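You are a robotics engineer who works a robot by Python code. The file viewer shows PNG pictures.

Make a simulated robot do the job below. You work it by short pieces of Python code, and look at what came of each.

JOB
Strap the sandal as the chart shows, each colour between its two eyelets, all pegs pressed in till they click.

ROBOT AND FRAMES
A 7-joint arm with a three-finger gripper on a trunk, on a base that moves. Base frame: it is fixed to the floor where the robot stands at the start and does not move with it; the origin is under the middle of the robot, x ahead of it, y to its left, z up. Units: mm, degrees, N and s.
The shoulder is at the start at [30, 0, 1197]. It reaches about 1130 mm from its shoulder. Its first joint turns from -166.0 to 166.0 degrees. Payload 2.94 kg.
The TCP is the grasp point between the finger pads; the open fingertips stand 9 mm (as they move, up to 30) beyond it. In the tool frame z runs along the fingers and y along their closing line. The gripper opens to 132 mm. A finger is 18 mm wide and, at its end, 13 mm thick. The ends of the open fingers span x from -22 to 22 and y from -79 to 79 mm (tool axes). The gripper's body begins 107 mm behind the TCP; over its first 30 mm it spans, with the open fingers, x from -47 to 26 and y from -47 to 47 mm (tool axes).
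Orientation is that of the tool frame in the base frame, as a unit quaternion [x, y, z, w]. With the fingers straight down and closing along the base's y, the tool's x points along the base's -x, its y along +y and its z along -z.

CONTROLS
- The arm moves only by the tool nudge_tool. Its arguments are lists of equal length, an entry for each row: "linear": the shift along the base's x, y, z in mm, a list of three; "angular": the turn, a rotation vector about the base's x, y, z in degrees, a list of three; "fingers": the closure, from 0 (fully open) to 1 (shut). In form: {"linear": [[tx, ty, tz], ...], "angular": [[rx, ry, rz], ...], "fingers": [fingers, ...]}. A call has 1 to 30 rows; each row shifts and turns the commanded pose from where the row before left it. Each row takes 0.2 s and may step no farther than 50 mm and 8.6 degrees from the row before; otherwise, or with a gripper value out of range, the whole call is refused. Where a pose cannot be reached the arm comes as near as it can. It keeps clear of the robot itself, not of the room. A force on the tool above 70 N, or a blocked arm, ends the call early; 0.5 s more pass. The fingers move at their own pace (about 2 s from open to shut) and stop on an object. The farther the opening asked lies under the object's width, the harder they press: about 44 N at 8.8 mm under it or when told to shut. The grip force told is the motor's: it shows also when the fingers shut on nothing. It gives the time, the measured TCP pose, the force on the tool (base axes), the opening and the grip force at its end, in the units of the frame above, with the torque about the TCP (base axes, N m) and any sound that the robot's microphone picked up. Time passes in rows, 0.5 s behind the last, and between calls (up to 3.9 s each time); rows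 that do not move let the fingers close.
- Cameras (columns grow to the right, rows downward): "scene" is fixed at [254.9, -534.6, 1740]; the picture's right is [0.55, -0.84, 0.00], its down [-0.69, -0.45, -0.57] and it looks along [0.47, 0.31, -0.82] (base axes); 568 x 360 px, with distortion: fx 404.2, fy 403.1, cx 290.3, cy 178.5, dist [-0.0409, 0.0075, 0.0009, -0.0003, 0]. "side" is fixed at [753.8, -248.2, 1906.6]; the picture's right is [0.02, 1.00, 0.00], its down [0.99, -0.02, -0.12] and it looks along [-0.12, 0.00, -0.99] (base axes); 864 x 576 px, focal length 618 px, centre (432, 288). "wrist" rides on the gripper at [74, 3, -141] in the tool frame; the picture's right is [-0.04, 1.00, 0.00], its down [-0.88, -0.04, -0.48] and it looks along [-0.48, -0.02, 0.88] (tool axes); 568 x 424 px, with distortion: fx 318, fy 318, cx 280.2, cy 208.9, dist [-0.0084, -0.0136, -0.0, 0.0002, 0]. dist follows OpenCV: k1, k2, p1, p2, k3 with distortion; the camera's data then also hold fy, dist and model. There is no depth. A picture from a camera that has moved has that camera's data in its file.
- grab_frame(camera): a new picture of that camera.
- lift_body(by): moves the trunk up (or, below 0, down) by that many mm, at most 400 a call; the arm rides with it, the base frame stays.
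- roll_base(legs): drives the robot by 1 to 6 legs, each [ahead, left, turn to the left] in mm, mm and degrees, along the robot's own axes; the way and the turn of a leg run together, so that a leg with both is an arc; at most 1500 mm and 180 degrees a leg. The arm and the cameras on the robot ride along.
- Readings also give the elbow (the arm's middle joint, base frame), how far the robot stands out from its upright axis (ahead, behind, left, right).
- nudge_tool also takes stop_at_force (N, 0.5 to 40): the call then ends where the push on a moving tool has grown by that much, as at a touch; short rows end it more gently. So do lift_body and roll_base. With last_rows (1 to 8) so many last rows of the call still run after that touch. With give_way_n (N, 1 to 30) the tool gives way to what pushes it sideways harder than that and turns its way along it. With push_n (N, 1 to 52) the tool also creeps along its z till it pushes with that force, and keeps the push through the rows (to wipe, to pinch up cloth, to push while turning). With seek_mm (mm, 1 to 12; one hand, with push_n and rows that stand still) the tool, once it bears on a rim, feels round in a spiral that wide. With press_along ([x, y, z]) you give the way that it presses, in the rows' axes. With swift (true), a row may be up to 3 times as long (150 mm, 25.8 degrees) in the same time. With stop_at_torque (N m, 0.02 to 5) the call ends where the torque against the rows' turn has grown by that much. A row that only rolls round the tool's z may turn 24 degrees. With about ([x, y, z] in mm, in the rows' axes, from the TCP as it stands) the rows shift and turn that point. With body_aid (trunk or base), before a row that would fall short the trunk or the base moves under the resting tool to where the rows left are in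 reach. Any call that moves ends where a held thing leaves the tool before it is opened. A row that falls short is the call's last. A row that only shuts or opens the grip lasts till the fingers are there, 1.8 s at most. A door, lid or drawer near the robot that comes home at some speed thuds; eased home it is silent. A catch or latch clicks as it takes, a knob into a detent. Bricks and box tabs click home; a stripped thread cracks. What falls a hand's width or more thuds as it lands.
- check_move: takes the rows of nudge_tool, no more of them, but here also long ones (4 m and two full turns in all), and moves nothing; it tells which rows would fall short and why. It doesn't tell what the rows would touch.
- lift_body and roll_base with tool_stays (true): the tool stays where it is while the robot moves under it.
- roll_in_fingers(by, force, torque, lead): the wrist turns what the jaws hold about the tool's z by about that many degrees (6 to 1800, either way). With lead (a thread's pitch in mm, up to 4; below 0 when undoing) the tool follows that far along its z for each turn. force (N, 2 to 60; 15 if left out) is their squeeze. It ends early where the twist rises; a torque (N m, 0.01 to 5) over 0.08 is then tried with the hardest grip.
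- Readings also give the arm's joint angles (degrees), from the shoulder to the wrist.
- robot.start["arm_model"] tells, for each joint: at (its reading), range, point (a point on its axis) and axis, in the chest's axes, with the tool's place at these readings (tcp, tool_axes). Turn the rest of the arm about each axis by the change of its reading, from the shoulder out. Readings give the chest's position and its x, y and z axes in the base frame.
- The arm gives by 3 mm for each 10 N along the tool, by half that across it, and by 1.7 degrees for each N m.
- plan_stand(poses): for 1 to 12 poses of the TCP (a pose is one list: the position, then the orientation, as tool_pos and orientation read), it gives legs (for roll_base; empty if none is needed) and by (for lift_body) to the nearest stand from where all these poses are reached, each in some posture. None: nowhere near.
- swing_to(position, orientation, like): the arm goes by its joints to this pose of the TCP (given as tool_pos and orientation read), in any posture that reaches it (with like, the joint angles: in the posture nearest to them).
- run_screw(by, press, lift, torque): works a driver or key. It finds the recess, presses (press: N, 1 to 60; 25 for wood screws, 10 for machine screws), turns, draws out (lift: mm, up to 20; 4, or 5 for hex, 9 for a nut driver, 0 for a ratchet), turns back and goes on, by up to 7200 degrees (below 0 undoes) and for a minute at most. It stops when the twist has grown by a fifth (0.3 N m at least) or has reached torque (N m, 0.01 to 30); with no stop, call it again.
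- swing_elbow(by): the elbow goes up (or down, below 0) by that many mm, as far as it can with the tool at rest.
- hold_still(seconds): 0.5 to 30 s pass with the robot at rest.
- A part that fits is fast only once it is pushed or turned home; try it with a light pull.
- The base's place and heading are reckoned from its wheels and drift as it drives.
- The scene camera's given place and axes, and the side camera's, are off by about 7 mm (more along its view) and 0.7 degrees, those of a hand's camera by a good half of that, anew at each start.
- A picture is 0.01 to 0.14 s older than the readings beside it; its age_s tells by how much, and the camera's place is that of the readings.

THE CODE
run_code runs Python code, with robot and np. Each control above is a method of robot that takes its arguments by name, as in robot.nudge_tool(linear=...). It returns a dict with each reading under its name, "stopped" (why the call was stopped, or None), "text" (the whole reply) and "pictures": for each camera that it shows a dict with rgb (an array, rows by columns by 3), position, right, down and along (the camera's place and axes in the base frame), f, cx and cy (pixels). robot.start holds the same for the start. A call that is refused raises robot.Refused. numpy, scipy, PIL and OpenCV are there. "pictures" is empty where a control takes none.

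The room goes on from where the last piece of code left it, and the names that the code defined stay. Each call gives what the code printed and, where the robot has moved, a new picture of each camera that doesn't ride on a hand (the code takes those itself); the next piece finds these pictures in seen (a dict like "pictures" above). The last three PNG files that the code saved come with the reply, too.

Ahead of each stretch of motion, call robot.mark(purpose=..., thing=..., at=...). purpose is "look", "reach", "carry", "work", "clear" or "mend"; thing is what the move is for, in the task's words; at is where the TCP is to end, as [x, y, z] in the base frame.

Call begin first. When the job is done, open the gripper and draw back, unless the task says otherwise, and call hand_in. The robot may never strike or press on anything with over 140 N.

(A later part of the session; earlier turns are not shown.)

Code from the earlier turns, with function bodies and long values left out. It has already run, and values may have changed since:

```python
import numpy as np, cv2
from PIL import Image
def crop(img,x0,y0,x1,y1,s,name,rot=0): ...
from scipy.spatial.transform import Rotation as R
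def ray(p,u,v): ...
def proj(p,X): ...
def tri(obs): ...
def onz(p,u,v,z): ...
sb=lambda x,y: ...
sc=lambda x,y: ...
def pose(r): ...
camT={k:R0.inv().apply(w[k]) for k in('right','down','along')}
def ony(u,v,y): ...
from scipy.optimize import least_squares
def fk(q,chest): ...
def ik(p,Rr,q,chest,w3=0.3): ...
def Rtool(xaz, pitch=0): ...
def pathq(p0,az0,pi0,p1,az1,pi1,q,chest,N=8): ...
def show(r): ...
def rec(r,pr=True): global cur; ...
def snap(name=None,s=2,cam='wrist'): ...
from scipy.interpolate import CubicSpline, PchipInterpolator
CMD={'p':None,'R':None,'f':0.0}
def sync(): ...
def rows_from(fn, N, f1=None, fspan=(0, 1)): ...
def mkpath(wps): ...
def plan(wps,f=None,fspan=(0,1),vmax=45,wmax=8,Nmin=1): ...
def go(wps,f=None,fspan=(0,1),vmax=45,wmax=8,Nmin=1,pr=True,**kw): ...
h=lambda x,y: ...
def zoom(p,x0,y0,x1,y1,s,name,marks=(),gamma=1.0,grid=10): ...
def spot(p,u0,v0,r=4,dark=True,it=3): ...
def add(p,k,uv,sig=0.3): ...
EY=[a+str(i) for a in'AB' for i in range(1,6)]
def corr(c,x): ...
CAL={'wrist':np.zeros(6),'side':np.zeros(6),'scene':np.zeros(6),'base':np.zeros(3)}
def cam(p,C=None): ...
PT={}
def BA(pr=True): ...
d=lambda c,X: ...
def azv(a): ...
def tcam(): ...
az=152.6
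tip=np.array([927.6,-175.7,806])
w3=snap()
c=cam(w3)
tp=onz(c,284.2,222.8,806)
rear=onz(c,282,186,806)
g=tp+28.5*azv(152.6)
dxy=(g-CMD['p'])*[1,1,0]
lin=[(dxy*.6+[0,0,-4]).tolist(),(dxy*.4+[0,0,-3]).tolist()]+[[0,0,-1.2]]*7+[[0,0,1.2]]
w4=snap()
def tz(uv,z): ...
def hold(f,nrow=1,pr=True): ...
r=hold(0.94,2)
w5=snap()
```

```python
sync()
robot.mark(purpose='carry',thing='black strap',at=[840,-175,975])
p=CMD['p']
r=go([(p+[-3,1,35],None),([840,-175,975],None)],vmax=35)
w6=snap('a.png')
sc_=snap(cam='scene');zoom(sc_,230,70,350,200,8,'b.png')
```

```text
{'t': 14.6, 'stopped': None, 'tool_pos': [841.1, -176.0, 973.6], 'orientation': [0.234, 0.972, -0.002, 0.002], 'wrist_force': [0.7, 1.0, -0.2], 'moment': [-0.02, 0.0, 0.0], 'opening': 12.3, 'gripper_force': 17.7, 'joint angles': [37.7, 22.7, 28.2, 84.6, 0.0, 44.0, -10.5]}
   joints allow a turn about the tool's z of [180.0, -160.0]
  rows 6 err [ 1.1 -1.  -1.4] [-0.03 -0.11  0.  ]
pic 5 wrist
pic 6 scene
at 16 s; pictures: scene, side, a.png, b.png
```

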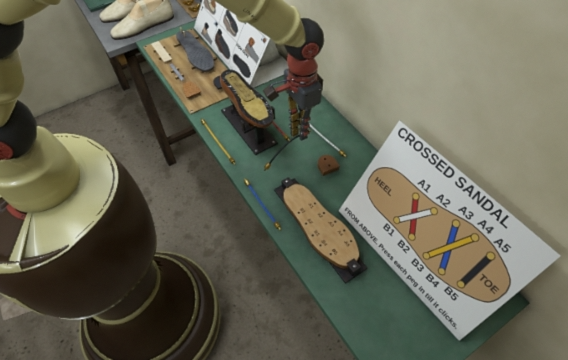

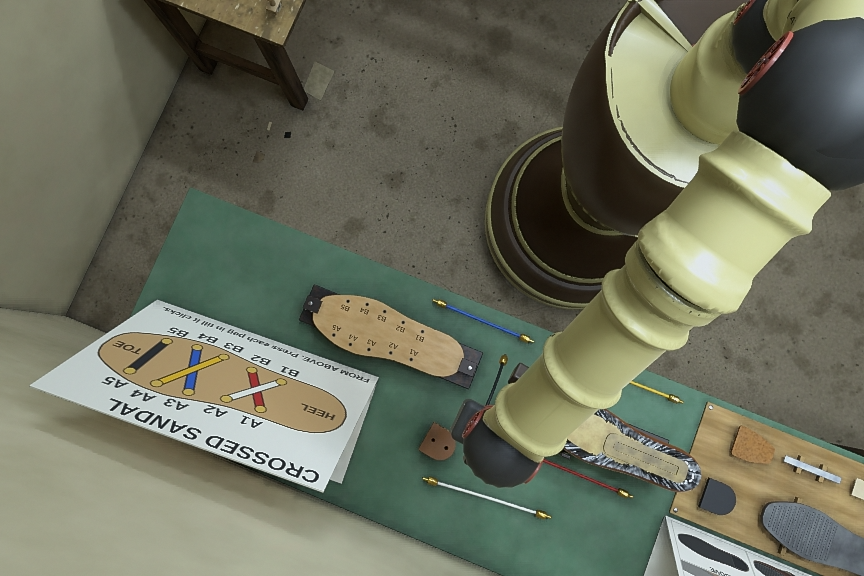

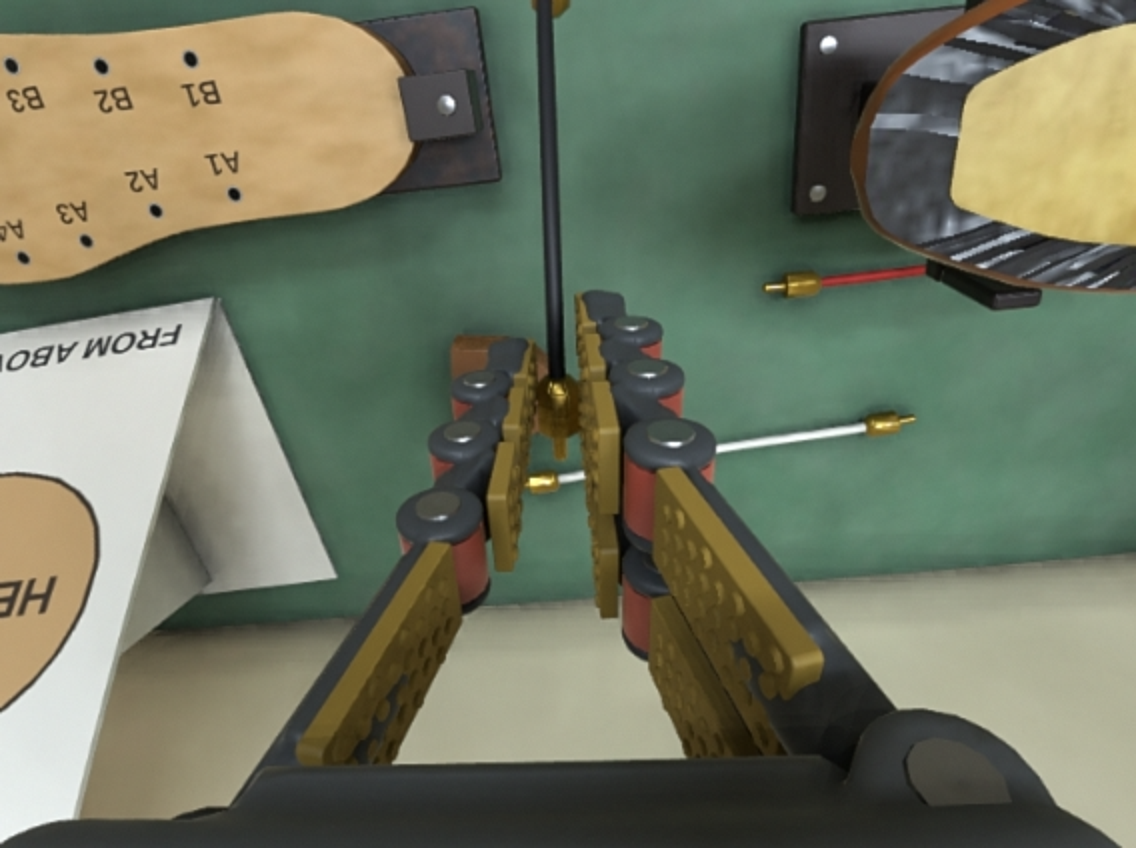

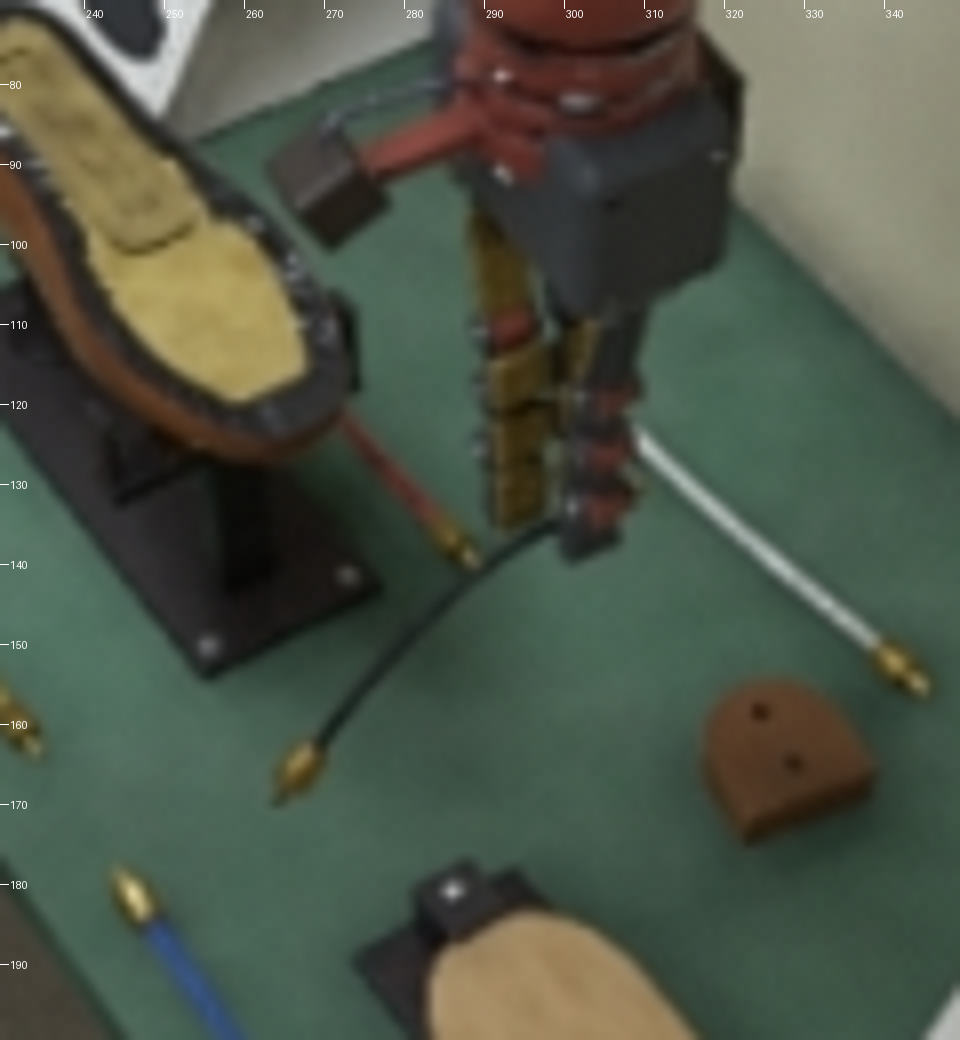

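```python
pT,RT=pose(cur);cs=cam(sc_)
def intool_y(c,uv,y=0):
    o,d=ray(c,*uv);o=RT.inv().apply(o-pT);d=RT.inv().apply(d);return o+d*(y-o[1])/d[1]
cp=np.array([intool_y(cs,uv) for uv in[(298.5,135.2),(290,140.5),(281,148.5),(274,156.5),(269,162.7),(266.8,165.6),(263.5,170)]]);print(cp.round(1))
sd=seen['side'];sd['cam']='side'
X,e=tri([(cam(sd),503.5,359.5),(cs,266.8,165.6)]);print(RT.inv().apply(X-pT),e)
from scipy.optimize import minimize
def elastica(L,th0,lc,wfrac=0.02/100*25,N=24,init=0.02,floor=None):
    # planar; th = angle from straight up toward +h; lc=sqrt(EI/Wpeg); wfrac = cord weight per mm / peg weight
    ds=L/N
    def pts_(k):
        th=th0+np.cumsum(k);ln=np.r_[np.full(N-1,ds),ds/2];st=np.stack([np.sin(th),np.cos(th)],1)
        Q=np.vstack([[0,0],np.array([np.sin(th0),np.cos(th0)])*ds/2+np.vstack([[0,0],np.cumsum(st*ln[:,None],0)])]);return Q,st[-1]
    def E(k):
        Q,t=pts_(k);e=0.5*lc**2*(k**2).sum()/ds+(Q[-1,1]+11*t[1])+wfrac*ds*Q[1:,1].sum()
        if floor is not None: e+=0.5*min(0,Q[-1,1]+28*t[1]-floor)**2+0.5*min(0,Q[-1,1]+17*t[1]-6*abs(t[0])-floor)**2
        return e
    s=minimize(E,np.full(N,init),method='BFGS');Q,t=pts_(s.x);return Q,t
for wf in(0.002,0.008):
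  for lc in(60,70,80,90,100,110,120):
    Q,t=elastica(123,np.pi/2,lc,wf);b=Q[-1]+9*t
    o=[]
    for L in(123,146,160,175,183):
        Q2,t2=elastica(L,0.0,lc,wf,init=.08);bb=Q2[-1]+9*t2;o.append((L,bb.round().tolist(),round(np.degrees(np.arctan2(*t2)))))
    print(wf,lc,b.round(1),round(np.degrees(np.arctan2(*t))-90),o)
```

```text
[[  5.3   0.   26.8]
 [ 30.7   0.   33. ]
 [ 57.9   0.   49.2]
 [ 79.5   0.   69.3]
 [ 95.4   0.   85.9]
 [102.5   0.   94.1]
 [113.3   0.  106.6]]
[102.06356649   0.43273774  94.88063069] [0.2242921724806446, 0.22429217248060285]
0.002 60 [ 77.8 -96.4] 71 [(123, [104.0, -0.0], 130), (146, [109.0, -35.0], 149), (160, [110.0, -53.0], 156), (175, [110.0, -72.0], 162), (183, [110.0, -81.0], 165)]
0.002 70 [ 88.6 -88.6] 64 [(123, [106.0, 38.0], 105), (146, [121.0, -4.0], 132), (160, [125.0, -26.0], 143), (175, [126.0, -47.0], 151), (183, [127.0, -58.0], 155)]
0.002 80 [ 97.9 -80.3] 57 [(123, [88.0, 86.0], 70), (146, [125.0, 33.0], 111), (160, [135.0, 7.0], 126), (175, [140.0, -18.0], 138), (183, [142.0, -30.0], 143)]
0.002 90 [105.5 -72.1] 50 [(123, [-0.0, 132.0], 0), (146, [116.0, 78.0], 85), (160, [136.0, 46.0], 106), (175, [148.0, 17.0], 122), (183, [152.0, 3.0], 128)]
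0.002 100 [111.6 -64.2] 44 [(123, [-0.0, 132.0], 0), (146, [74.0, 131.0], 45), (160, [123.0, 93.0], 80), (175, [147.0, 57.0], 102), (183, [156.0, 40.0], 111)]
0.002 110 [116.3 -56.9] 38 [(123, [-0.0, 132.0], 0), (146, [-0.0, 155.0], 0), (160, [75.0, 146.0], 42), (175, [132.0, 104.0], 79), (183, [148.0, 84.0], 91)]
0.002 120 [119.9 -50.3] 34 [(123, [-0.0, 132.0], 0), (146, [-0.0, 155.0], 0), (160, [-0.0, 169.0], 0), (175, [84.0, 158.0], 43), (183, [121.0, 135.0], 64)]
0.008 60 [  68.4 -102.7] 76 [(123, [97.0, -24.0], 142), (146, [96.0, -59.0], 159), (160, [94.0, -78.0], 165), (175, [91.0, -97.0], 170), (183, [89.0, -107.0], 172)]
0.008 70 [ 79.4 -95.9] 69 [(123, [107.0, 8.0], 122), (146, [112.0, -35.0], 146), (160, [111.0, -57.0], 155), (175, [108.0, -79.0], 162), (183, [107.0, -89.0], 165)]
0.008 80 [ 89.3 -88.6] 62 [(123, [105.0, 48.0], 96), (146, [123.0, -5.0], 130), (160, [125.0, -31.0], 142), (175, [124.0, -56.0], 152), (183, [123.0, -69.0], 156)]
0.008 90 [ 97.7 -80.9] 56 [(123, [80.0, 96.0], 60), (146, [127.0, 31.0], 110), (160, [135.0, -1.0], 127), (175, [138.0, -30.0], 140), (183, [138.0, -45.0], 146)]
0.008 100 [104.8 -73.3] 50 [(123, [-0.0, 132.0], 0), (146, [119.0, 73.0], 86), (160, [138.0, 35.0], 109), (175, [148.0, 0.0], 126), (183, [150.0, -16.0], 133)]
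0.008 110 [110.5 -66. ] 44 [(123, [-0.0, 132.0], 0), (146, [84.0, 123.0], 52), (160, [130.0, 77.0], 87), (175, [151.0, 36.0], 110), (183, [157.0, 16.0], 119)]
0.008 120 [115.1 -59.2] 39 [(123, [-0.0, 132.0], 0), (146, [-0.0, 155.0], 0), (160, [100.0, 126.0], 58), (175, [144.0, 77.0], 91), (183, [156.0, 54.0], 103)]
at 16 s; pictures: none, as the robot has not moved
```

```python
def side_by_side(ps,box,s,name,gamma=0.7,marks=None):
    ims=[]
    for i,p in enumerate(ps):
        zoom(p,*box,s,'/tmp/z.png',marks[i] if marks else (),gamma);ims.append(Image.open('/tmp/z.png').copy())
    o=Image.new('RGB',(sum(i.width for i in ims),ims[0].height));x=0
    for i in ims:o.paste(i,(x,0));x+=i.width
    o.save(name)
side_by_side([w5,w6],(260,175,300,240),14,'a.png')
for k,uv in dict(B3=(12,66),B2=(101,66),B1=(190,59),A4=(24,258),A3=(86,241),A2=(156,211),A1=(234,194)).items(): add(w6,k,spot(w6,*h(*uv),r=5))
add(w6,'clampH',spot(w6,*h(447,104),r=6,dark=False),.7);add(w6,'bolt2',spot(w6,*h(818,193),r=6,dark=False),.8)
add(w6,'red0t',h(763,289),.8);add(w6,'wh1t',h(916,419),.8)
BA()
def yawpitch(p1,az0,az1,pi0,pi1,via=None,N=8,lag=0.0):
    p0=CMD['p'];ps=np.array([p0]+(via or [])+[p1],float);d=np.r_[0,np.cumsum(np.linalg.norm(np.diff(ps,axis=0),axis=1))];sp=PchipInterpolator(d/d[-1],ps)
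    return [(sp(s),Rtool(az0+(az1-az0)*s,pi0+(pi1-pi0)*np.clip((s-lag)/(1-lag),0,1))) for s in np.linspace(0,1,N+1)[1:]]
pin=np.array([-29.5,0,24.5]);Rg=Rtool(-21,85)
pg=PT['B5']+[0,0,25]-Rg.apply(pin);print(pg)
wps=yawpitch(pg,152.6,-21,0,85,via=[np.array([740,-270,990]),np.array([650,-365,945])])
rw=plan(wps);print(len(rw['linear']));print(robot.check_move(**rw)['text'])
```

```text
side 22 rms 0.18 [] 
scene 20 rms 0.22 [] 
wrist 21 rms 0.22 [] [-0.06 -0.24 -0.02 -0.07  0.04  0.04]
wrist 6 rms 0.45 [] [ 0.1   0.2   0.3   0.04 -0.03 -0.02]
wrist 10 rms 0.08 [] [-0.    0.01  0.05  0.01 -0.02 -0.  ]
wrist 1 rms 0.14 [] [-0.07 -0.12 -0.   -0.01  0.01 -0.01]
wrist 11 rms 0.18 [] [ 0.05  0.14 -0.34  0.03 -0.01 -0.03]
fingers [[0.2, 0.6], [-0.3, 0.4], [0.1, -0.1], [-0.1, 0.2], [0.3, -0.8], [-0.1, -0.4], [0.4, 1.6], [-0.1, -1.4], [0.1, 0.5], [-0.7, -0.8], [0.2, 0.5]]
{'wrist': array([ 0.13,  0.42,  0.52,  0.05,  0.21, -0.15]), 'side': array([-0.12,  1.12, -9.76,  0.01,  0.23,  0.06]), 'scene': array([-5.74, -0.88,  4.48,  0.25, -0.15,  0.  ]), 'base': array([-0.09,  1.48, -0.01])} tip z 28.77945605790274
A1 [ 746.1 -283.3  831.6]
A2 [ 734.  -318.2  831.6]
A3 [ 727.6 -355.5  831.6]
A4 [ 718.1 -387.1  831.6]
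A5 [ 701.3 -415.7  831.6]
B1 [ 698.8 -262.9  831.6]
B2 [ 682.3 -295.9  831.6]
B3 [ 662.8 -327.6  831.6]
B4 [ 649.8 -357.6  831.6]
B5 [ 643.5 -390.7  831.6]
blk0t [771.2 -97.8 806.2]
blk1t [ 927.8 -175.1  806.2]
blue0t [ 641.7 -244.9  806.2]
blue1t [720.4 -66.1 806.2]
bolt2 [874.7 -60.4 810.1]
clampH [ 762.5 -182.9  834.9]
clampT [ 645.6 -453.7  834.9]
heelh1 [ 884.  -248.5  818.5]
heelh2 [ 897.6 -226.6  818.5]
red0t [907.8 -97.8 806.3]
wh0t [ 949.1 -268.5  806.2]
wh1t [1018.7  -50.5  806.2]
[ 623.1566104  -382.92400816  888.11637824]
31
Traceback (most recent call last):
  File "code16", line 20, in <module>
    rw=plan(wps);print(len(rw['linear']));print(robot.check_move(**rw)['text'])
                                                ~~~~~~~~~~~~~~~~^^^^^^
Refused: linear must be a list of 1 to 30 entries
at 16 s; pictures: z.png, a.png
```

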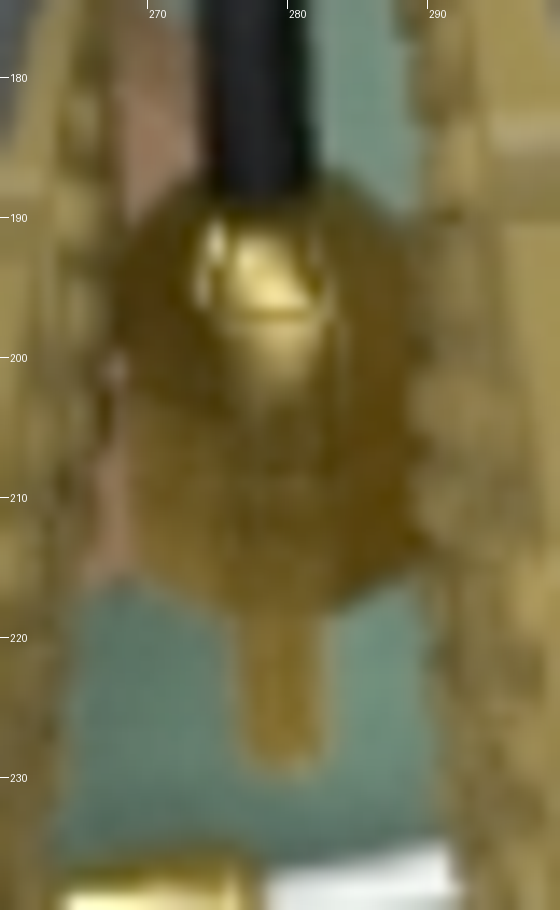

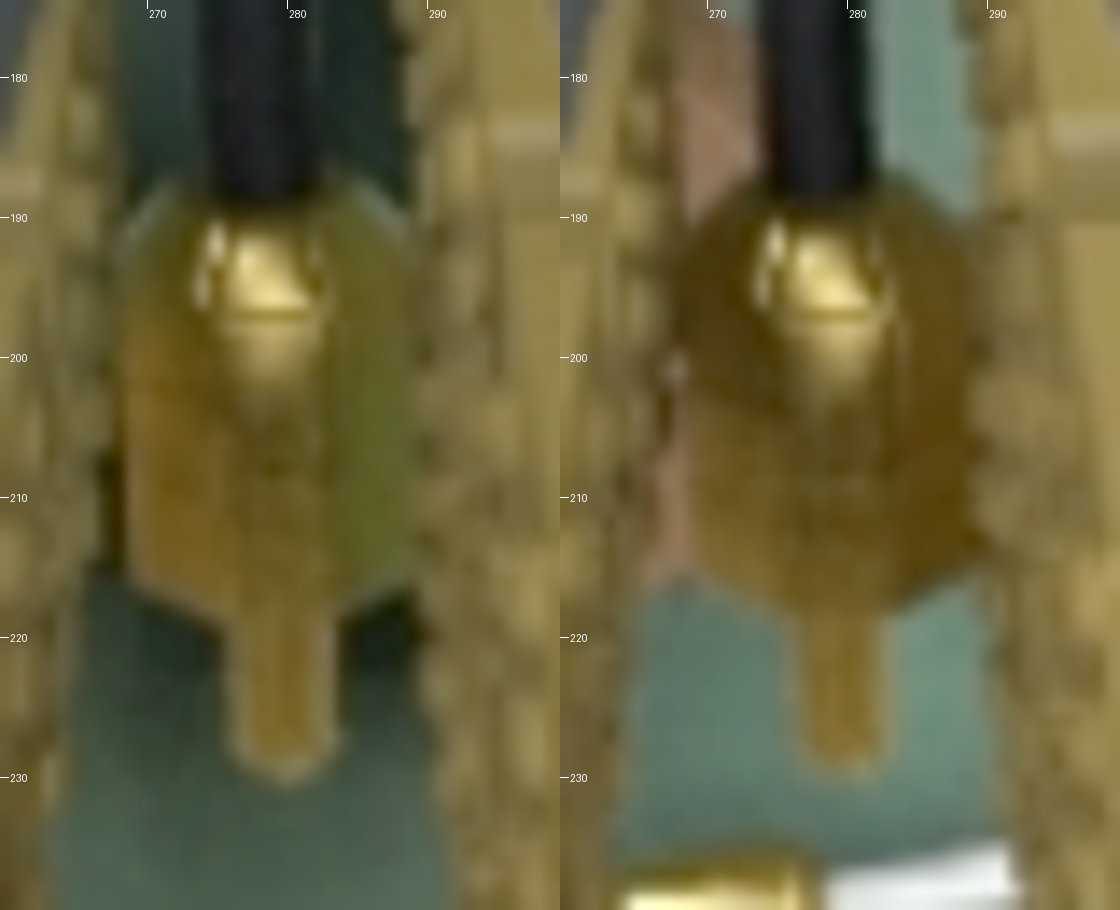

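```python
Rg=Rtool(-21,90)
pg=PT['B5']+[0,0,16]-Rg.apply(pin);print(pg)
wps=yawpitch(pg,152.6,-21,0,90,via=[np.array([740,-270,995]),np.array([645,-368,945])])
rw=plan(wps,wmax=8.55);print(len(rw['linear']))
ck=robot.check_move(**rw);print(ck['text'])
```

```text
[ 620.66924937 -381.96919972  877.09331895]
29
every row is in reach
at 16 s; pictures: scene, side
```

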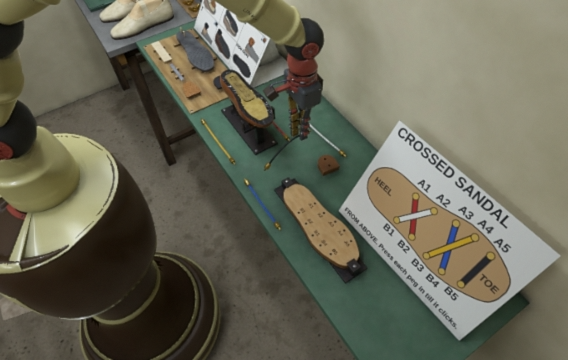

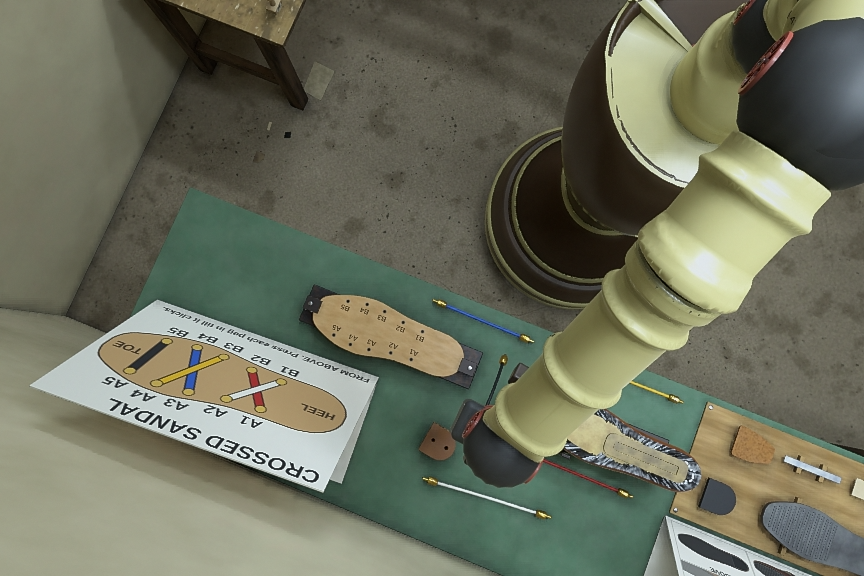

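```python
robot.mark(purpose='carry',thing='black strap, first peg to B5',at=pg.tolist())
r=go(wps,wmax=8.55)
w7=snap('a.png')
c=cam(w7);zoom(w7,230,170,330,290,8,'b.png',proj(c,[PT[k] for k in EY]),0.8)
```

```text
{'t': 22.1, 'stopped': None, 'tool_pos': [622.5, -384.0, 876.9], 'orientation': [0.694, -0.131, 0.696, 0.128], 'wrist_force': [-0.6, 0.1, 0.0], 'moment': [0.03, 0.01, 0.01], 'opening': 12.3, 'gripper_force': 18.1, 'joint angles': [88.4, 51.1, 41.7, 81.2, 112.8, 88.0, 5.6]}
   joints allow a turn about the tool's z of [170.0, -190.0]
  rows 29 err [ 1.8 -2.  -0.2] [ 0.21 -0.2  -0.11]
pic 7 wrist
at 23 s; pictures: scene, side, a.png, b.png
```

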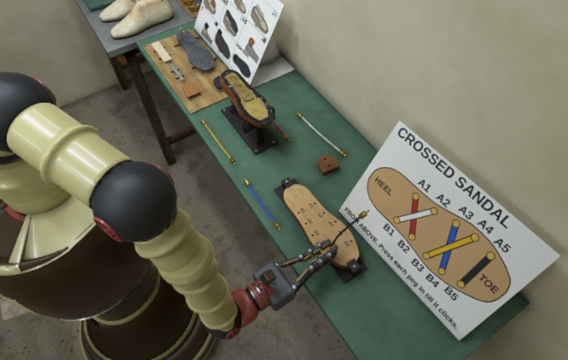

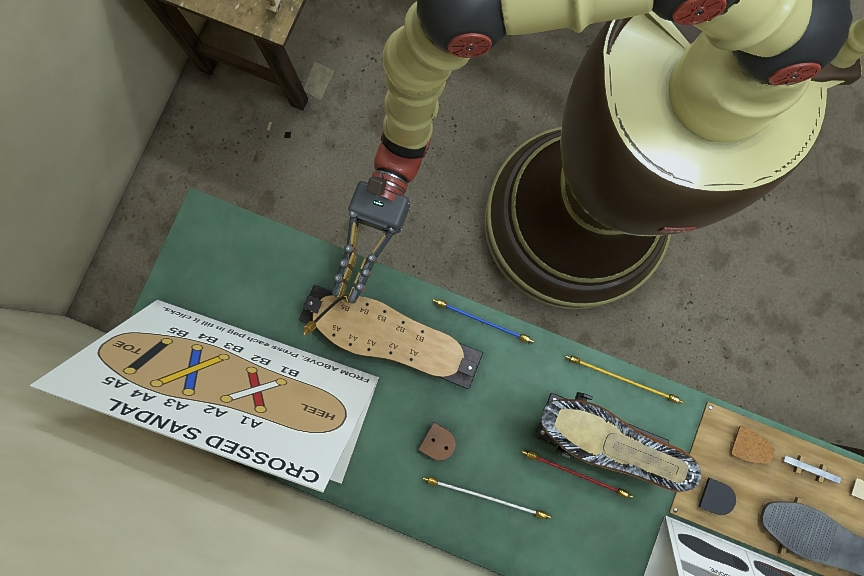

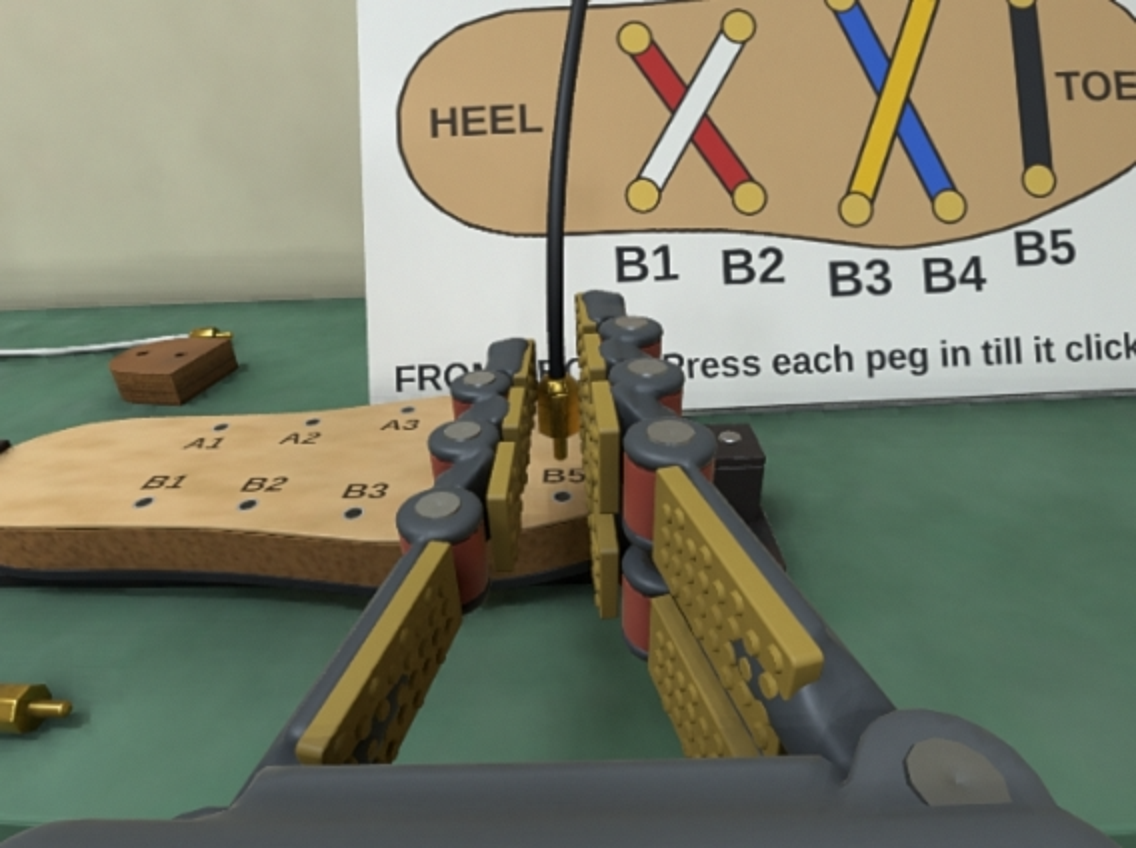

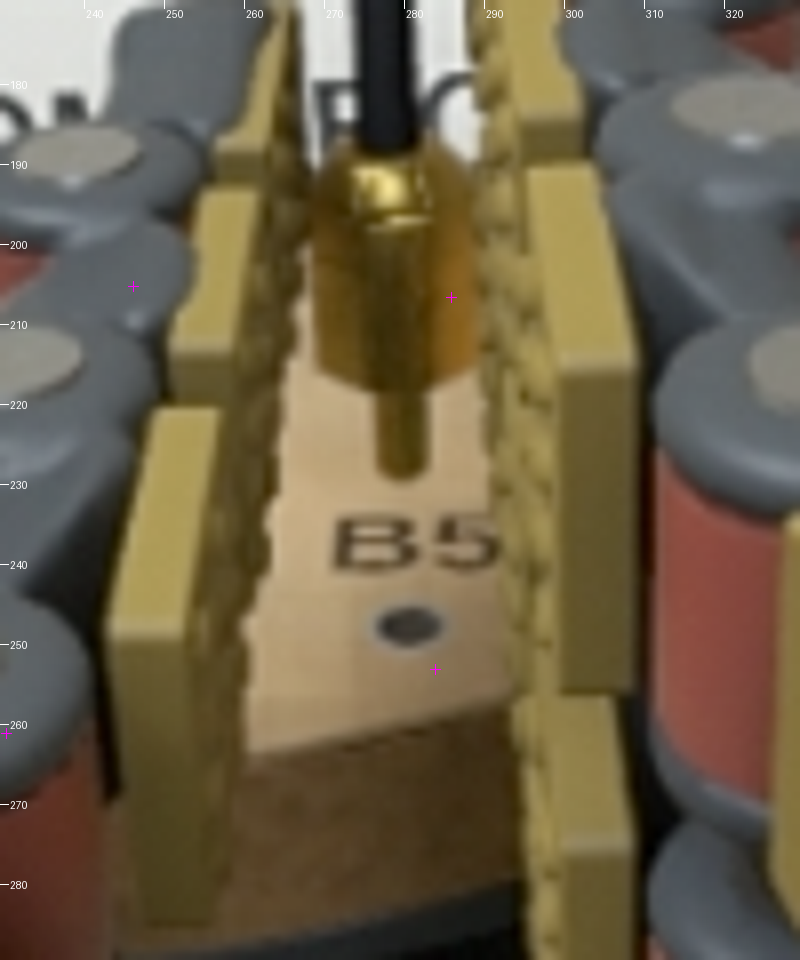

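```python
def pnp(p,obs,pr=True,prior=(4,4,4,.4,.4,.4)):
    # returns the camera in the map frame and the tool pose in the map frame
    c0=cam(p);X=np.array([PT[k] for k in obs]);U=np.array([obs[k] for k in obs]);sg=np.array([0.25 if k in EY else 0.8 for k in obs])
    s=least_squares(lambda x:np.r_[((proj(corr(c0,x),X)-U)/sg[:,None]).ravel(),x/np.array(prior)],np.zeros(6),loss='soft_l1',f_scale=2)
    c=corr(c0,s.x);tc=tcam()
    Rm=R.from_matrix(np.stack([c['right'],c['down'],c['along']],1))*R.from_matrix(np.stack([tc['right'],tc['down'],tc['along']],1)).inv()
    tp=c['position']-Rm.apply(tc['position'])
    if pr: print('pnp',s.x.round(2),'sd',np.sqrt(np.diag(np.linalg.inv(s.jac.T@s.jac))).round(2),'res',dict(zip(obs,(proj(c,X)-U).round(1).tolist())),'\n map-minus-reading at TCP',(tp-p['tool'][0]).round(2))
    return c,tp,Rm
ob={k:spot(w7,*h(*uv),r=5) for k,uv in dict(B1=(144,502),B2=(247,505),B3=(353,513),B5=(562,496),A1=(221,427),A2=(312,422),A3=(408,409)).items()}
ob['heelh1']=spot(w7,*h(181,355),r=4);ob['heelh2']=spot(w7,*h(142,353),r=4);ob['clampT']=spot(w7,*h(730,438),r=5,dark=False);ob['blue0t']=h(72,708)
c7,tp,Rm=pnp(w7,ob)
print('B5 in tool',Rm.inv().apply(PT['B5']-tp),'pin',tz((279.7,229.8),24.4))
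def fixed():
    for k in('side','scene'): seen[k]['cam']=k
    return seen['side'],seen['scene']
sd,sn=fixed()
zoom(sd,285,270,375,350,10,'a.png');zoom(sn,300,195,385,275,10,'b.png')
X,e=tri([(cam(sd),310,328),(cam(sn),363.5,214.5)]);print(X,e,Rm.inv().apply(X-tp))
```

```text
pnp [-3.46  0.8  -0.89 -0.12  0.28 -0.34] sd [0.34 0.52 0.5  0.12 0.12 0.09] res {'B1': [0.1, 0.1], 'B2': [0.0, 0.1], 'B3': [-0.0, 0.0], 'B5': [0.0, -0.1], 'A1': [-0.0, -0.0], 'A2': [0.0, -0.1], 'A3': [0.1, -0.1], 'heelh1': [0.4, 0.1], 'heelh2': [0.1, 0.2], 'clampT': [-1.1, 1.4], 'blue0t': [-1.9, -0.2]} 
 map-minus-reading at TCP [-4.05  2.83 -0.97]
B5 in tool [-44.31492106  -0.28954689  26.88678344] pin [-29.27234016  -0.29437296  24.4       ]
[ 698.52602666 -427.78425395  979.01011554] [0.9918937171693175, 0.9918937171691471] [103.17868524  13.49027595  91.55752762]
at 23 s; pictures: a.png, b.png
```

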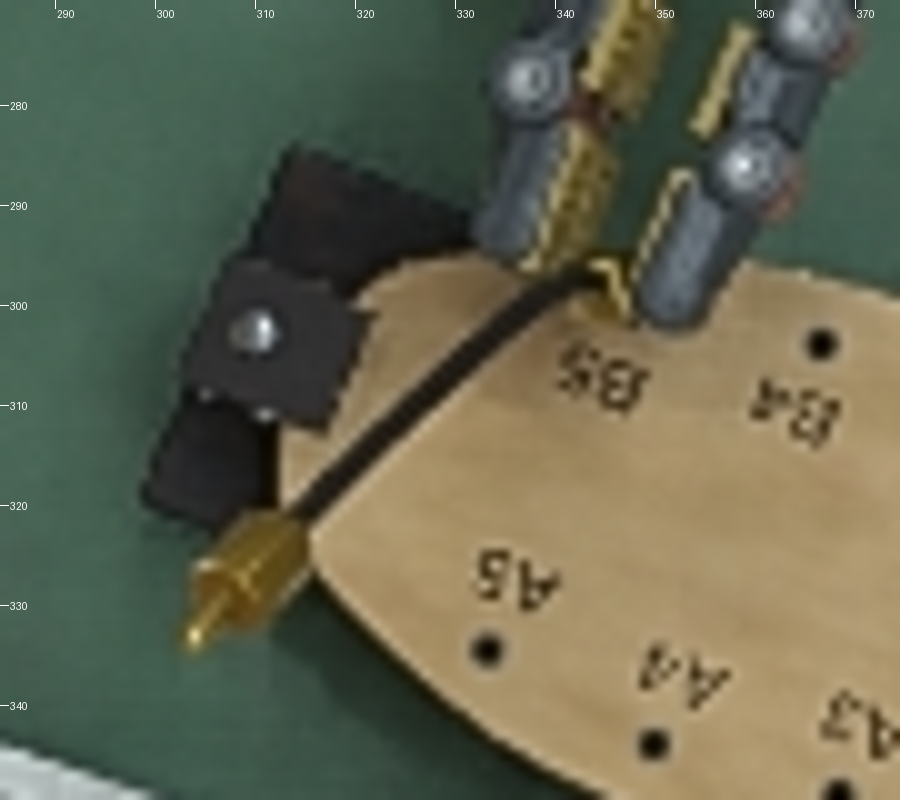

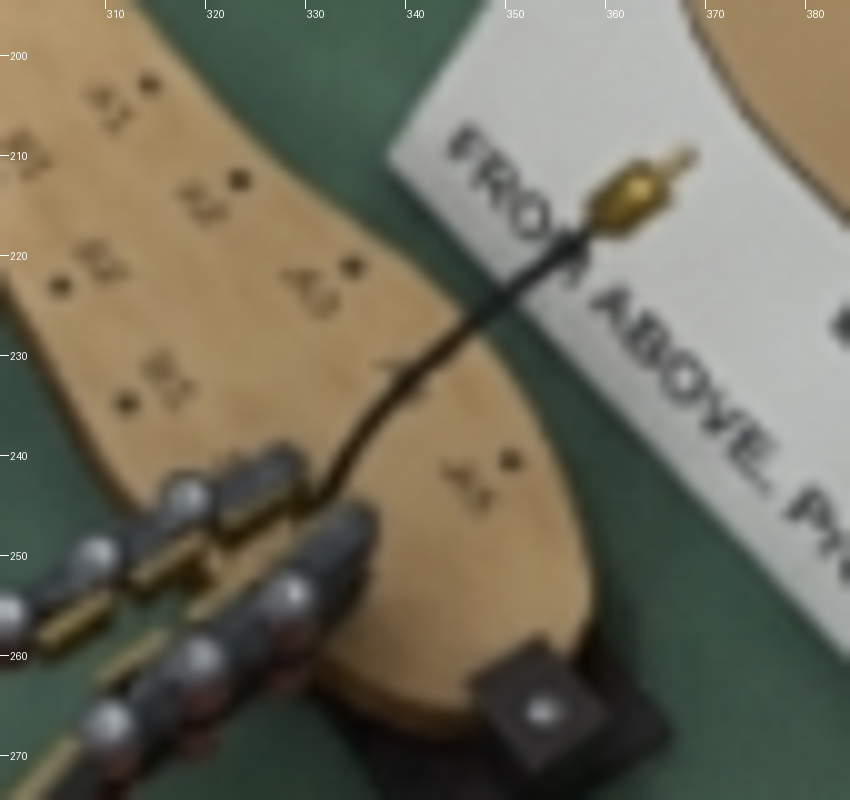

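```python
print('dome by side cam',onz(cam(sd),344.5,298.3,872),'by wrist',tp+Rm.apply([-3.5,-.3,24.4]))
def nud(d,N=3,f=None,ang=(0,0,0),pr=True,**kw):
    f=CMD['f'] if f is None else f;CMD['f']=f
    wts=np.sin(np.pi*(np.arange(N)+.75)/(N+.5));wts/=wts.sum()
    r=rec(robot.nudge_tool(linear=[(np.array(d)*w_).tolist() for w_ in wts],angular=[(np.array(ang)*w_).tolist() for w_ in wts],fingers=[f]*N,**kw),pr);sync();return r
def autoobs(p,c,keys,r=5):
    U=proj(c,np.array([PT[k] for k in keys]));return {k:spot(p,*uv,r=r if k[0]=='B' else r-1) for k,uv in zip(keys,U)}
def predcam(p,off):
    c=cam(p);c['position']=c['position']+off;return c
OFF=tp-w7['tool'][0]
pin=np.array([-29.3,-.3,24.4])
d=PT['B5']+[0,0,2.5]-(tp+Rm.apply(pin));print(d)
robot.mark(purpose='carry',thing='black strap, first peg to B5',at=(pose(cur)[0]+d).tolist())
nud(d,3)
w8=snap();ob=autoobs(w8,predcam(w8,OFF),['B1','B2','B3','A1','A2','A3'])
c8,tp,Rm=pnp(w8,ob);print('B5 in tool',Rm.inv().apply(PT['B5']-tp))
zoom(w8,250,190,310,255,14,'b.png',proj(c8,[PT['B5']]),0.8)
sd,sn=fixed();zoom(sd,285,270,375,350,10,'a.png')
```

```text
dome by side cam [ 643.40885787 -390.37253257  872.        ] by wrist [ 641.23311737 -389.9082512   872.41003076]
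[  2.30747207  -0.89676152 -12.51677219]
{'t': 23.8, 'stopped': None, 'tool_pos': [621.1, -382.2, 865.9], 'orientation': [0.694, -0.131, 0.696, 0.128], 'wrist_force': [1.0, 0.8, 0.5], 'moment': [0.02, 0.03, 0.01], 'opening': 12.3, 'gripper_force': 18.0, 'joint angles': [88.2, 52.8, 41.7, 79.9, 112.9, 88.1, 5.3]}
   joints allow a turn about the tool's z of [170.0, -190.0]
pic 8 wrist
pnp [-3.52  1.99 -1.59 -0.12  0.19 -0.25] sd [0.47 0.59 0.7  0.15 0.15 0.12] res {'B1': [-0.0, 0.0], 'B2': [-0.0, 0.0], 'B3': [-0.1, -0.0], 'A1': [0.0, 0.0], 'A2': [0.0, -0.0], 'A3': [0.0, -0.0]} 
 map-minus-reading at TCP [-1.25  0.72 -2.06]
B5 in tool [-32.26709144   0.01354602  25.41751668]
at 24 s; pictures: scene, side, b.png, a.png
```

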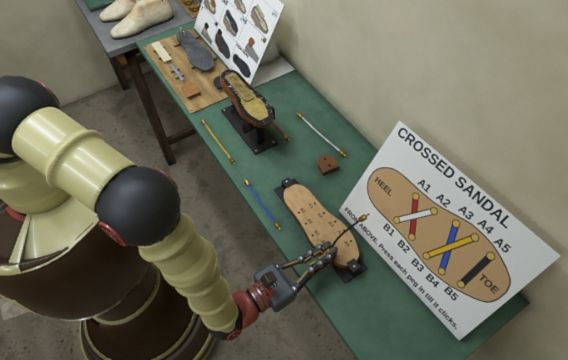

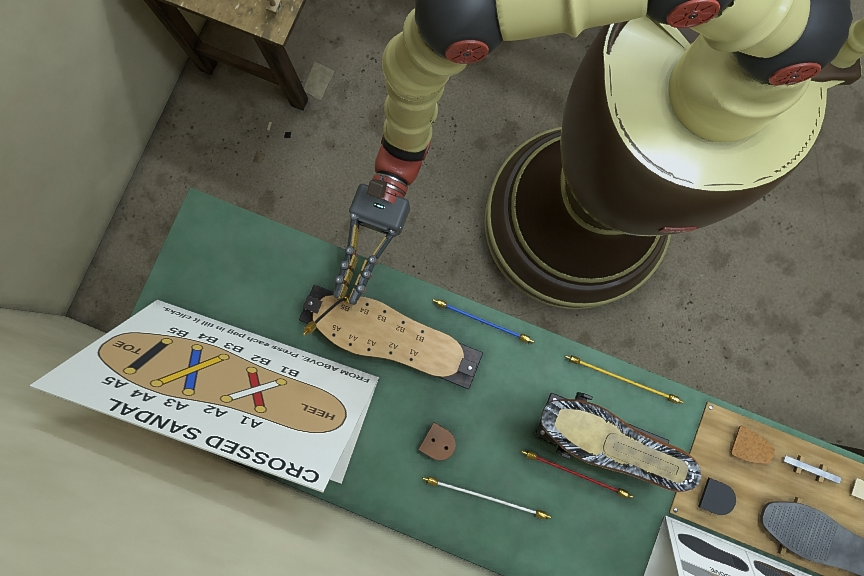

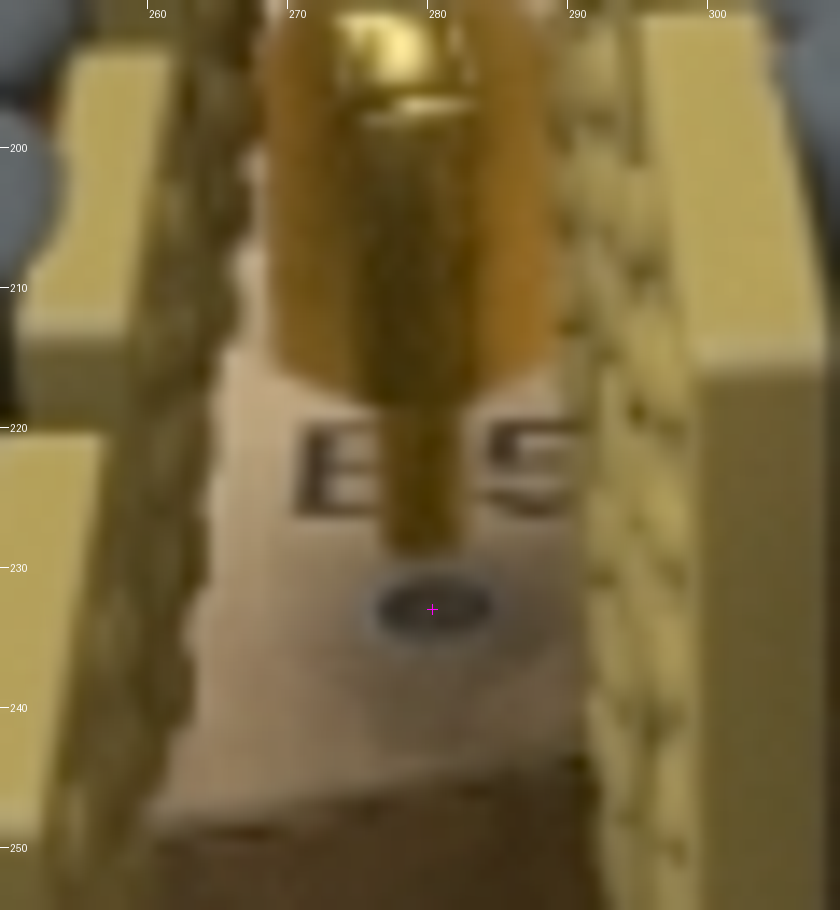

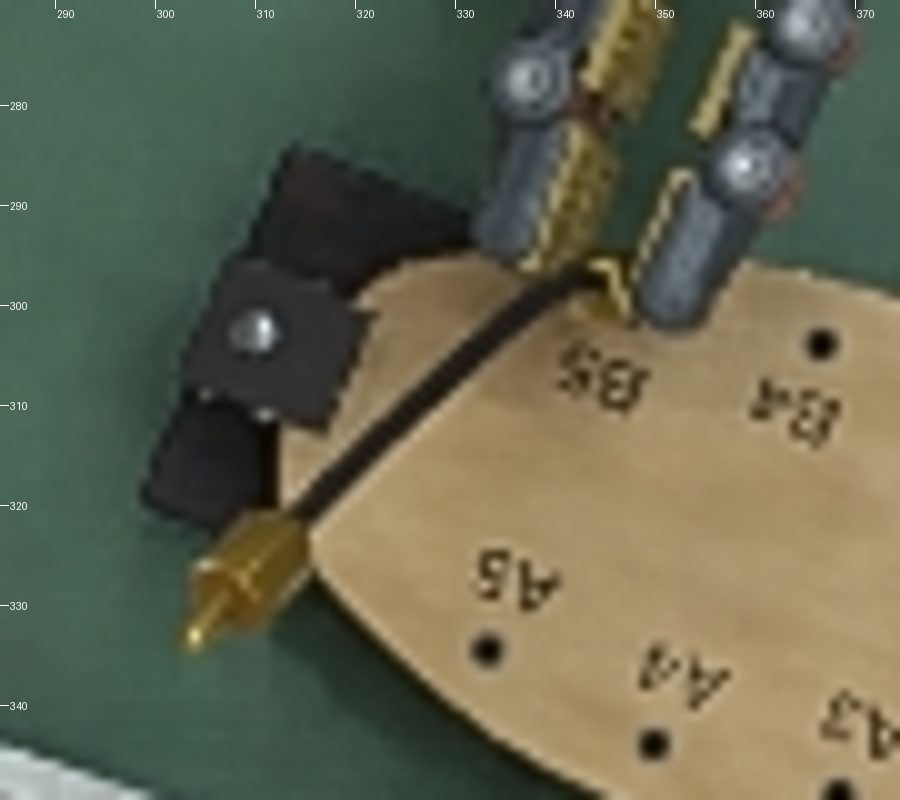

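```python
d=(PT['B5']-(tp+Rm.apply(pin)))*[1,1,0]*0.9;print(d)
lin=[(d+[0,0,-1.5]).tolist()]+[[0,0,-1.25]]*8
robot.mark(purpose='work',thing='black strap, first peg into B5',at=(pose(cur)[0]+[0,0,-10]).tolist())
r=rec(robot.nudge_tool(linear=lin,angular=[[0,0,0]]*len(lin),fingers=[.94]*len(lin),stop_at_force=4))
w9=snap();ob=autoobs(w9,predcam(w9,np.array([-3.5,1.5,-1.2])),['B1','B2','B3','A1','A2','A3'])
c9,tp,Rm=pnp(w9,ob);print('B5 in tool',Rm.inv().apply(PT['B5']-tp))
zoom(w9,250,180,310,245,14,'b.png',proj(c9,[PT['B5']]),0.8)
```

```text
[ 0.75277686 -0.59263375 -0.        ]
{'t': 26.3, 'stopped': "stopped in row 8: the force on the tool changed by as much as was asked; the commanded pose now lies on the row's line, as far along as the tool got", 'tool_pos': [622.6, -382.1, 858.3], 'orientation': [0.695, -0.133, 0.695, 0.129], 'wrist_force': [0.1, -0.6, -3.7], 'moment': [0.02, 0.11, 0.0], 'opening': 12.3, 'gripper_force': 18.2, 'joint angles': [88.2, 53.6, 41.6, 79.2, 113.0, 87.9, 5.2]}
   joints allow a turn about the tool's z of [170.0, -190.0]
   stopped in row 8 the force on the tool changed by as much as was asked; the commanded pose now lies on the row's line, as far along as the tool got
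pic 9 wrist
pnp [-4.09  3.35 -1.53 -0.22  0.17 -0.3 ] sd [0.47 0.57 0.67 0.15 0.15 0.12] res {'B1': [0.1, 0.0], 'B2': [-0.1, 0.1], 'B3': [-0.1, -0.0], 'A1': [-0.1, 0.0], 'A2': [0.1, -0.0], 'A3': [0.1, -0.0]} 
 map-minus-reading at TCP [-2.42 -0.   -1.79]
B5 in tool [-24.8528288   -0.49638198  24.97443751]
at 26 s; pictures: scene, side, b.png
```

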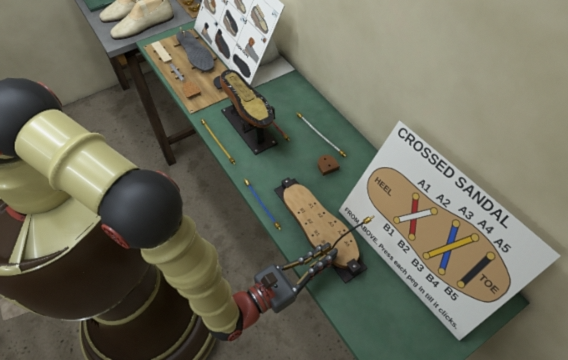

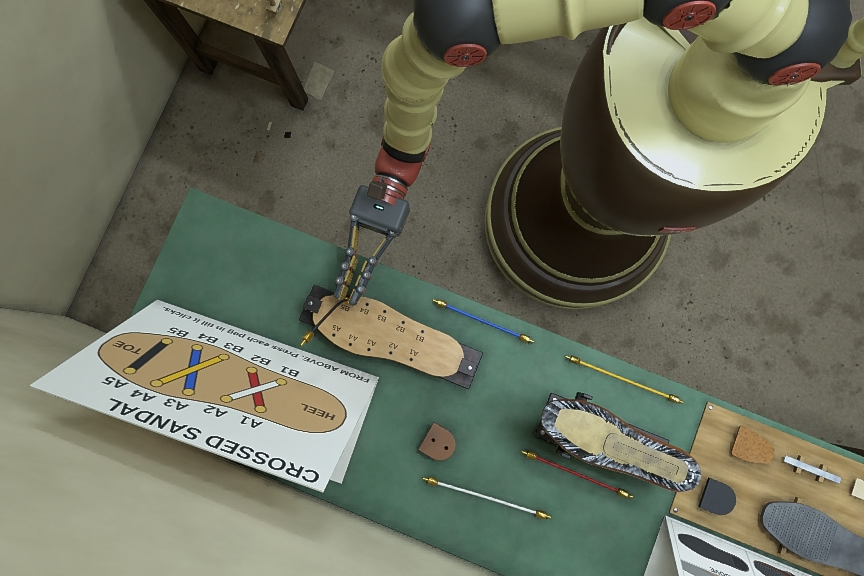

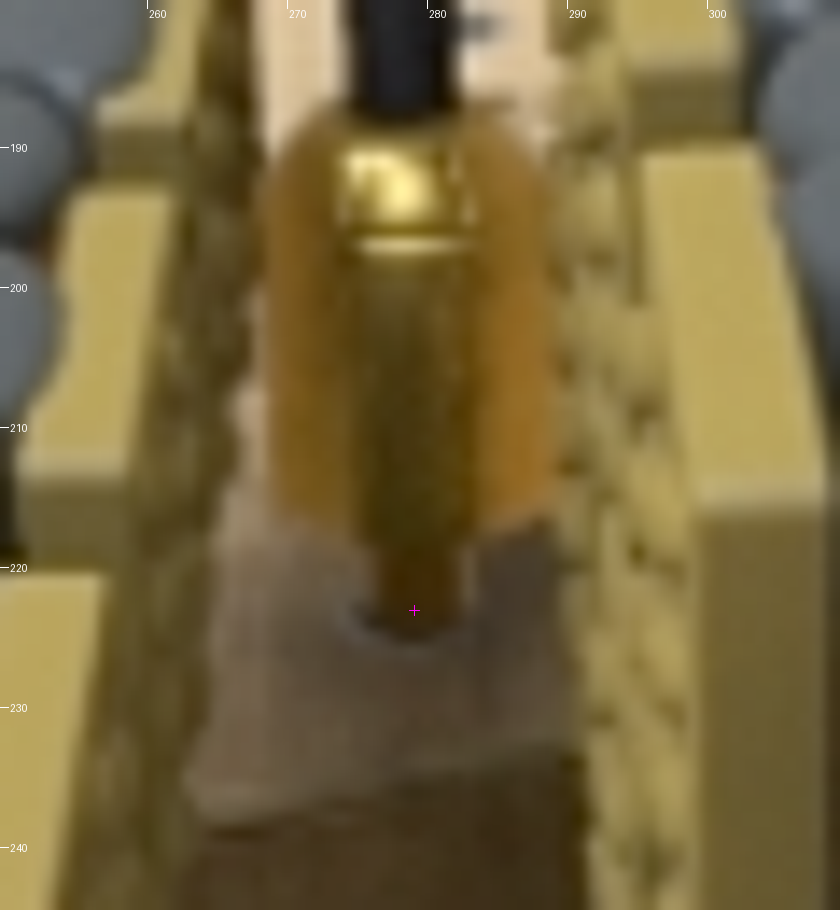

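```python
lin=[[0,0,-0.9]]*4
r=rec(robot.nudge_tool(linear=lin+[[0,0,0]]*2,angular=[[0,0,0]]*6,fingers=[.94]*6))
w10=snap();ob=autoobs(w10,predcam(w10,np.array([-3.5,2,-1.2])),['B1','B2','B3','A1','A2','A3'])
c10,tp,Rm=pnp(w10,ob);print('B5 in tool',Rm.inv().apply(PT['B5']-tp))
side_by_side([w9,w10],(255,180,305,245),12,'b.png')
```

```text
{'t': 27.5, 'stopped': None, 'tool_pos': [622.4, -382.1, 857.8], 'orientation': [0.692, -0.132, 0.698, 0.129], 'wrist_force': [-0.1, 2.1, 4.6], 'moment': [0.0, -0.05, 0.04], 'opening': 12.3, 'gripper_force': 17.5, 'joint angles': [88.2, 54.1, 41.5, 78.7, 113.0, 88.3, 5.3]}
   mean force [-0.75, 0.93, 4.03]
   joints allow a turn about the tool's z of [170.0, -190.0]
pic 10 wrist
pnp [-3.83  2.36 -0.71 -0.19  0.26 -0.35] sd [0.47 0.58 0.68 0.15 0.15 0.12] res {'B1': [0.0, 0.1], 'B2': [-0.0, 0.1], 'B3': [-0.1, -0.1], 'A1': [-0.1, -0.0], 'A2': [0.1, -0.0], 'A3': [0.1, 0.0]} 
 map-minus-reading at TCP [-2.79  0.   -1.51]
B5 in tool [-24.84109513  -0.70976697  25.30231737]
at 28 s; pictures: scene, side, z.png, b.png
```

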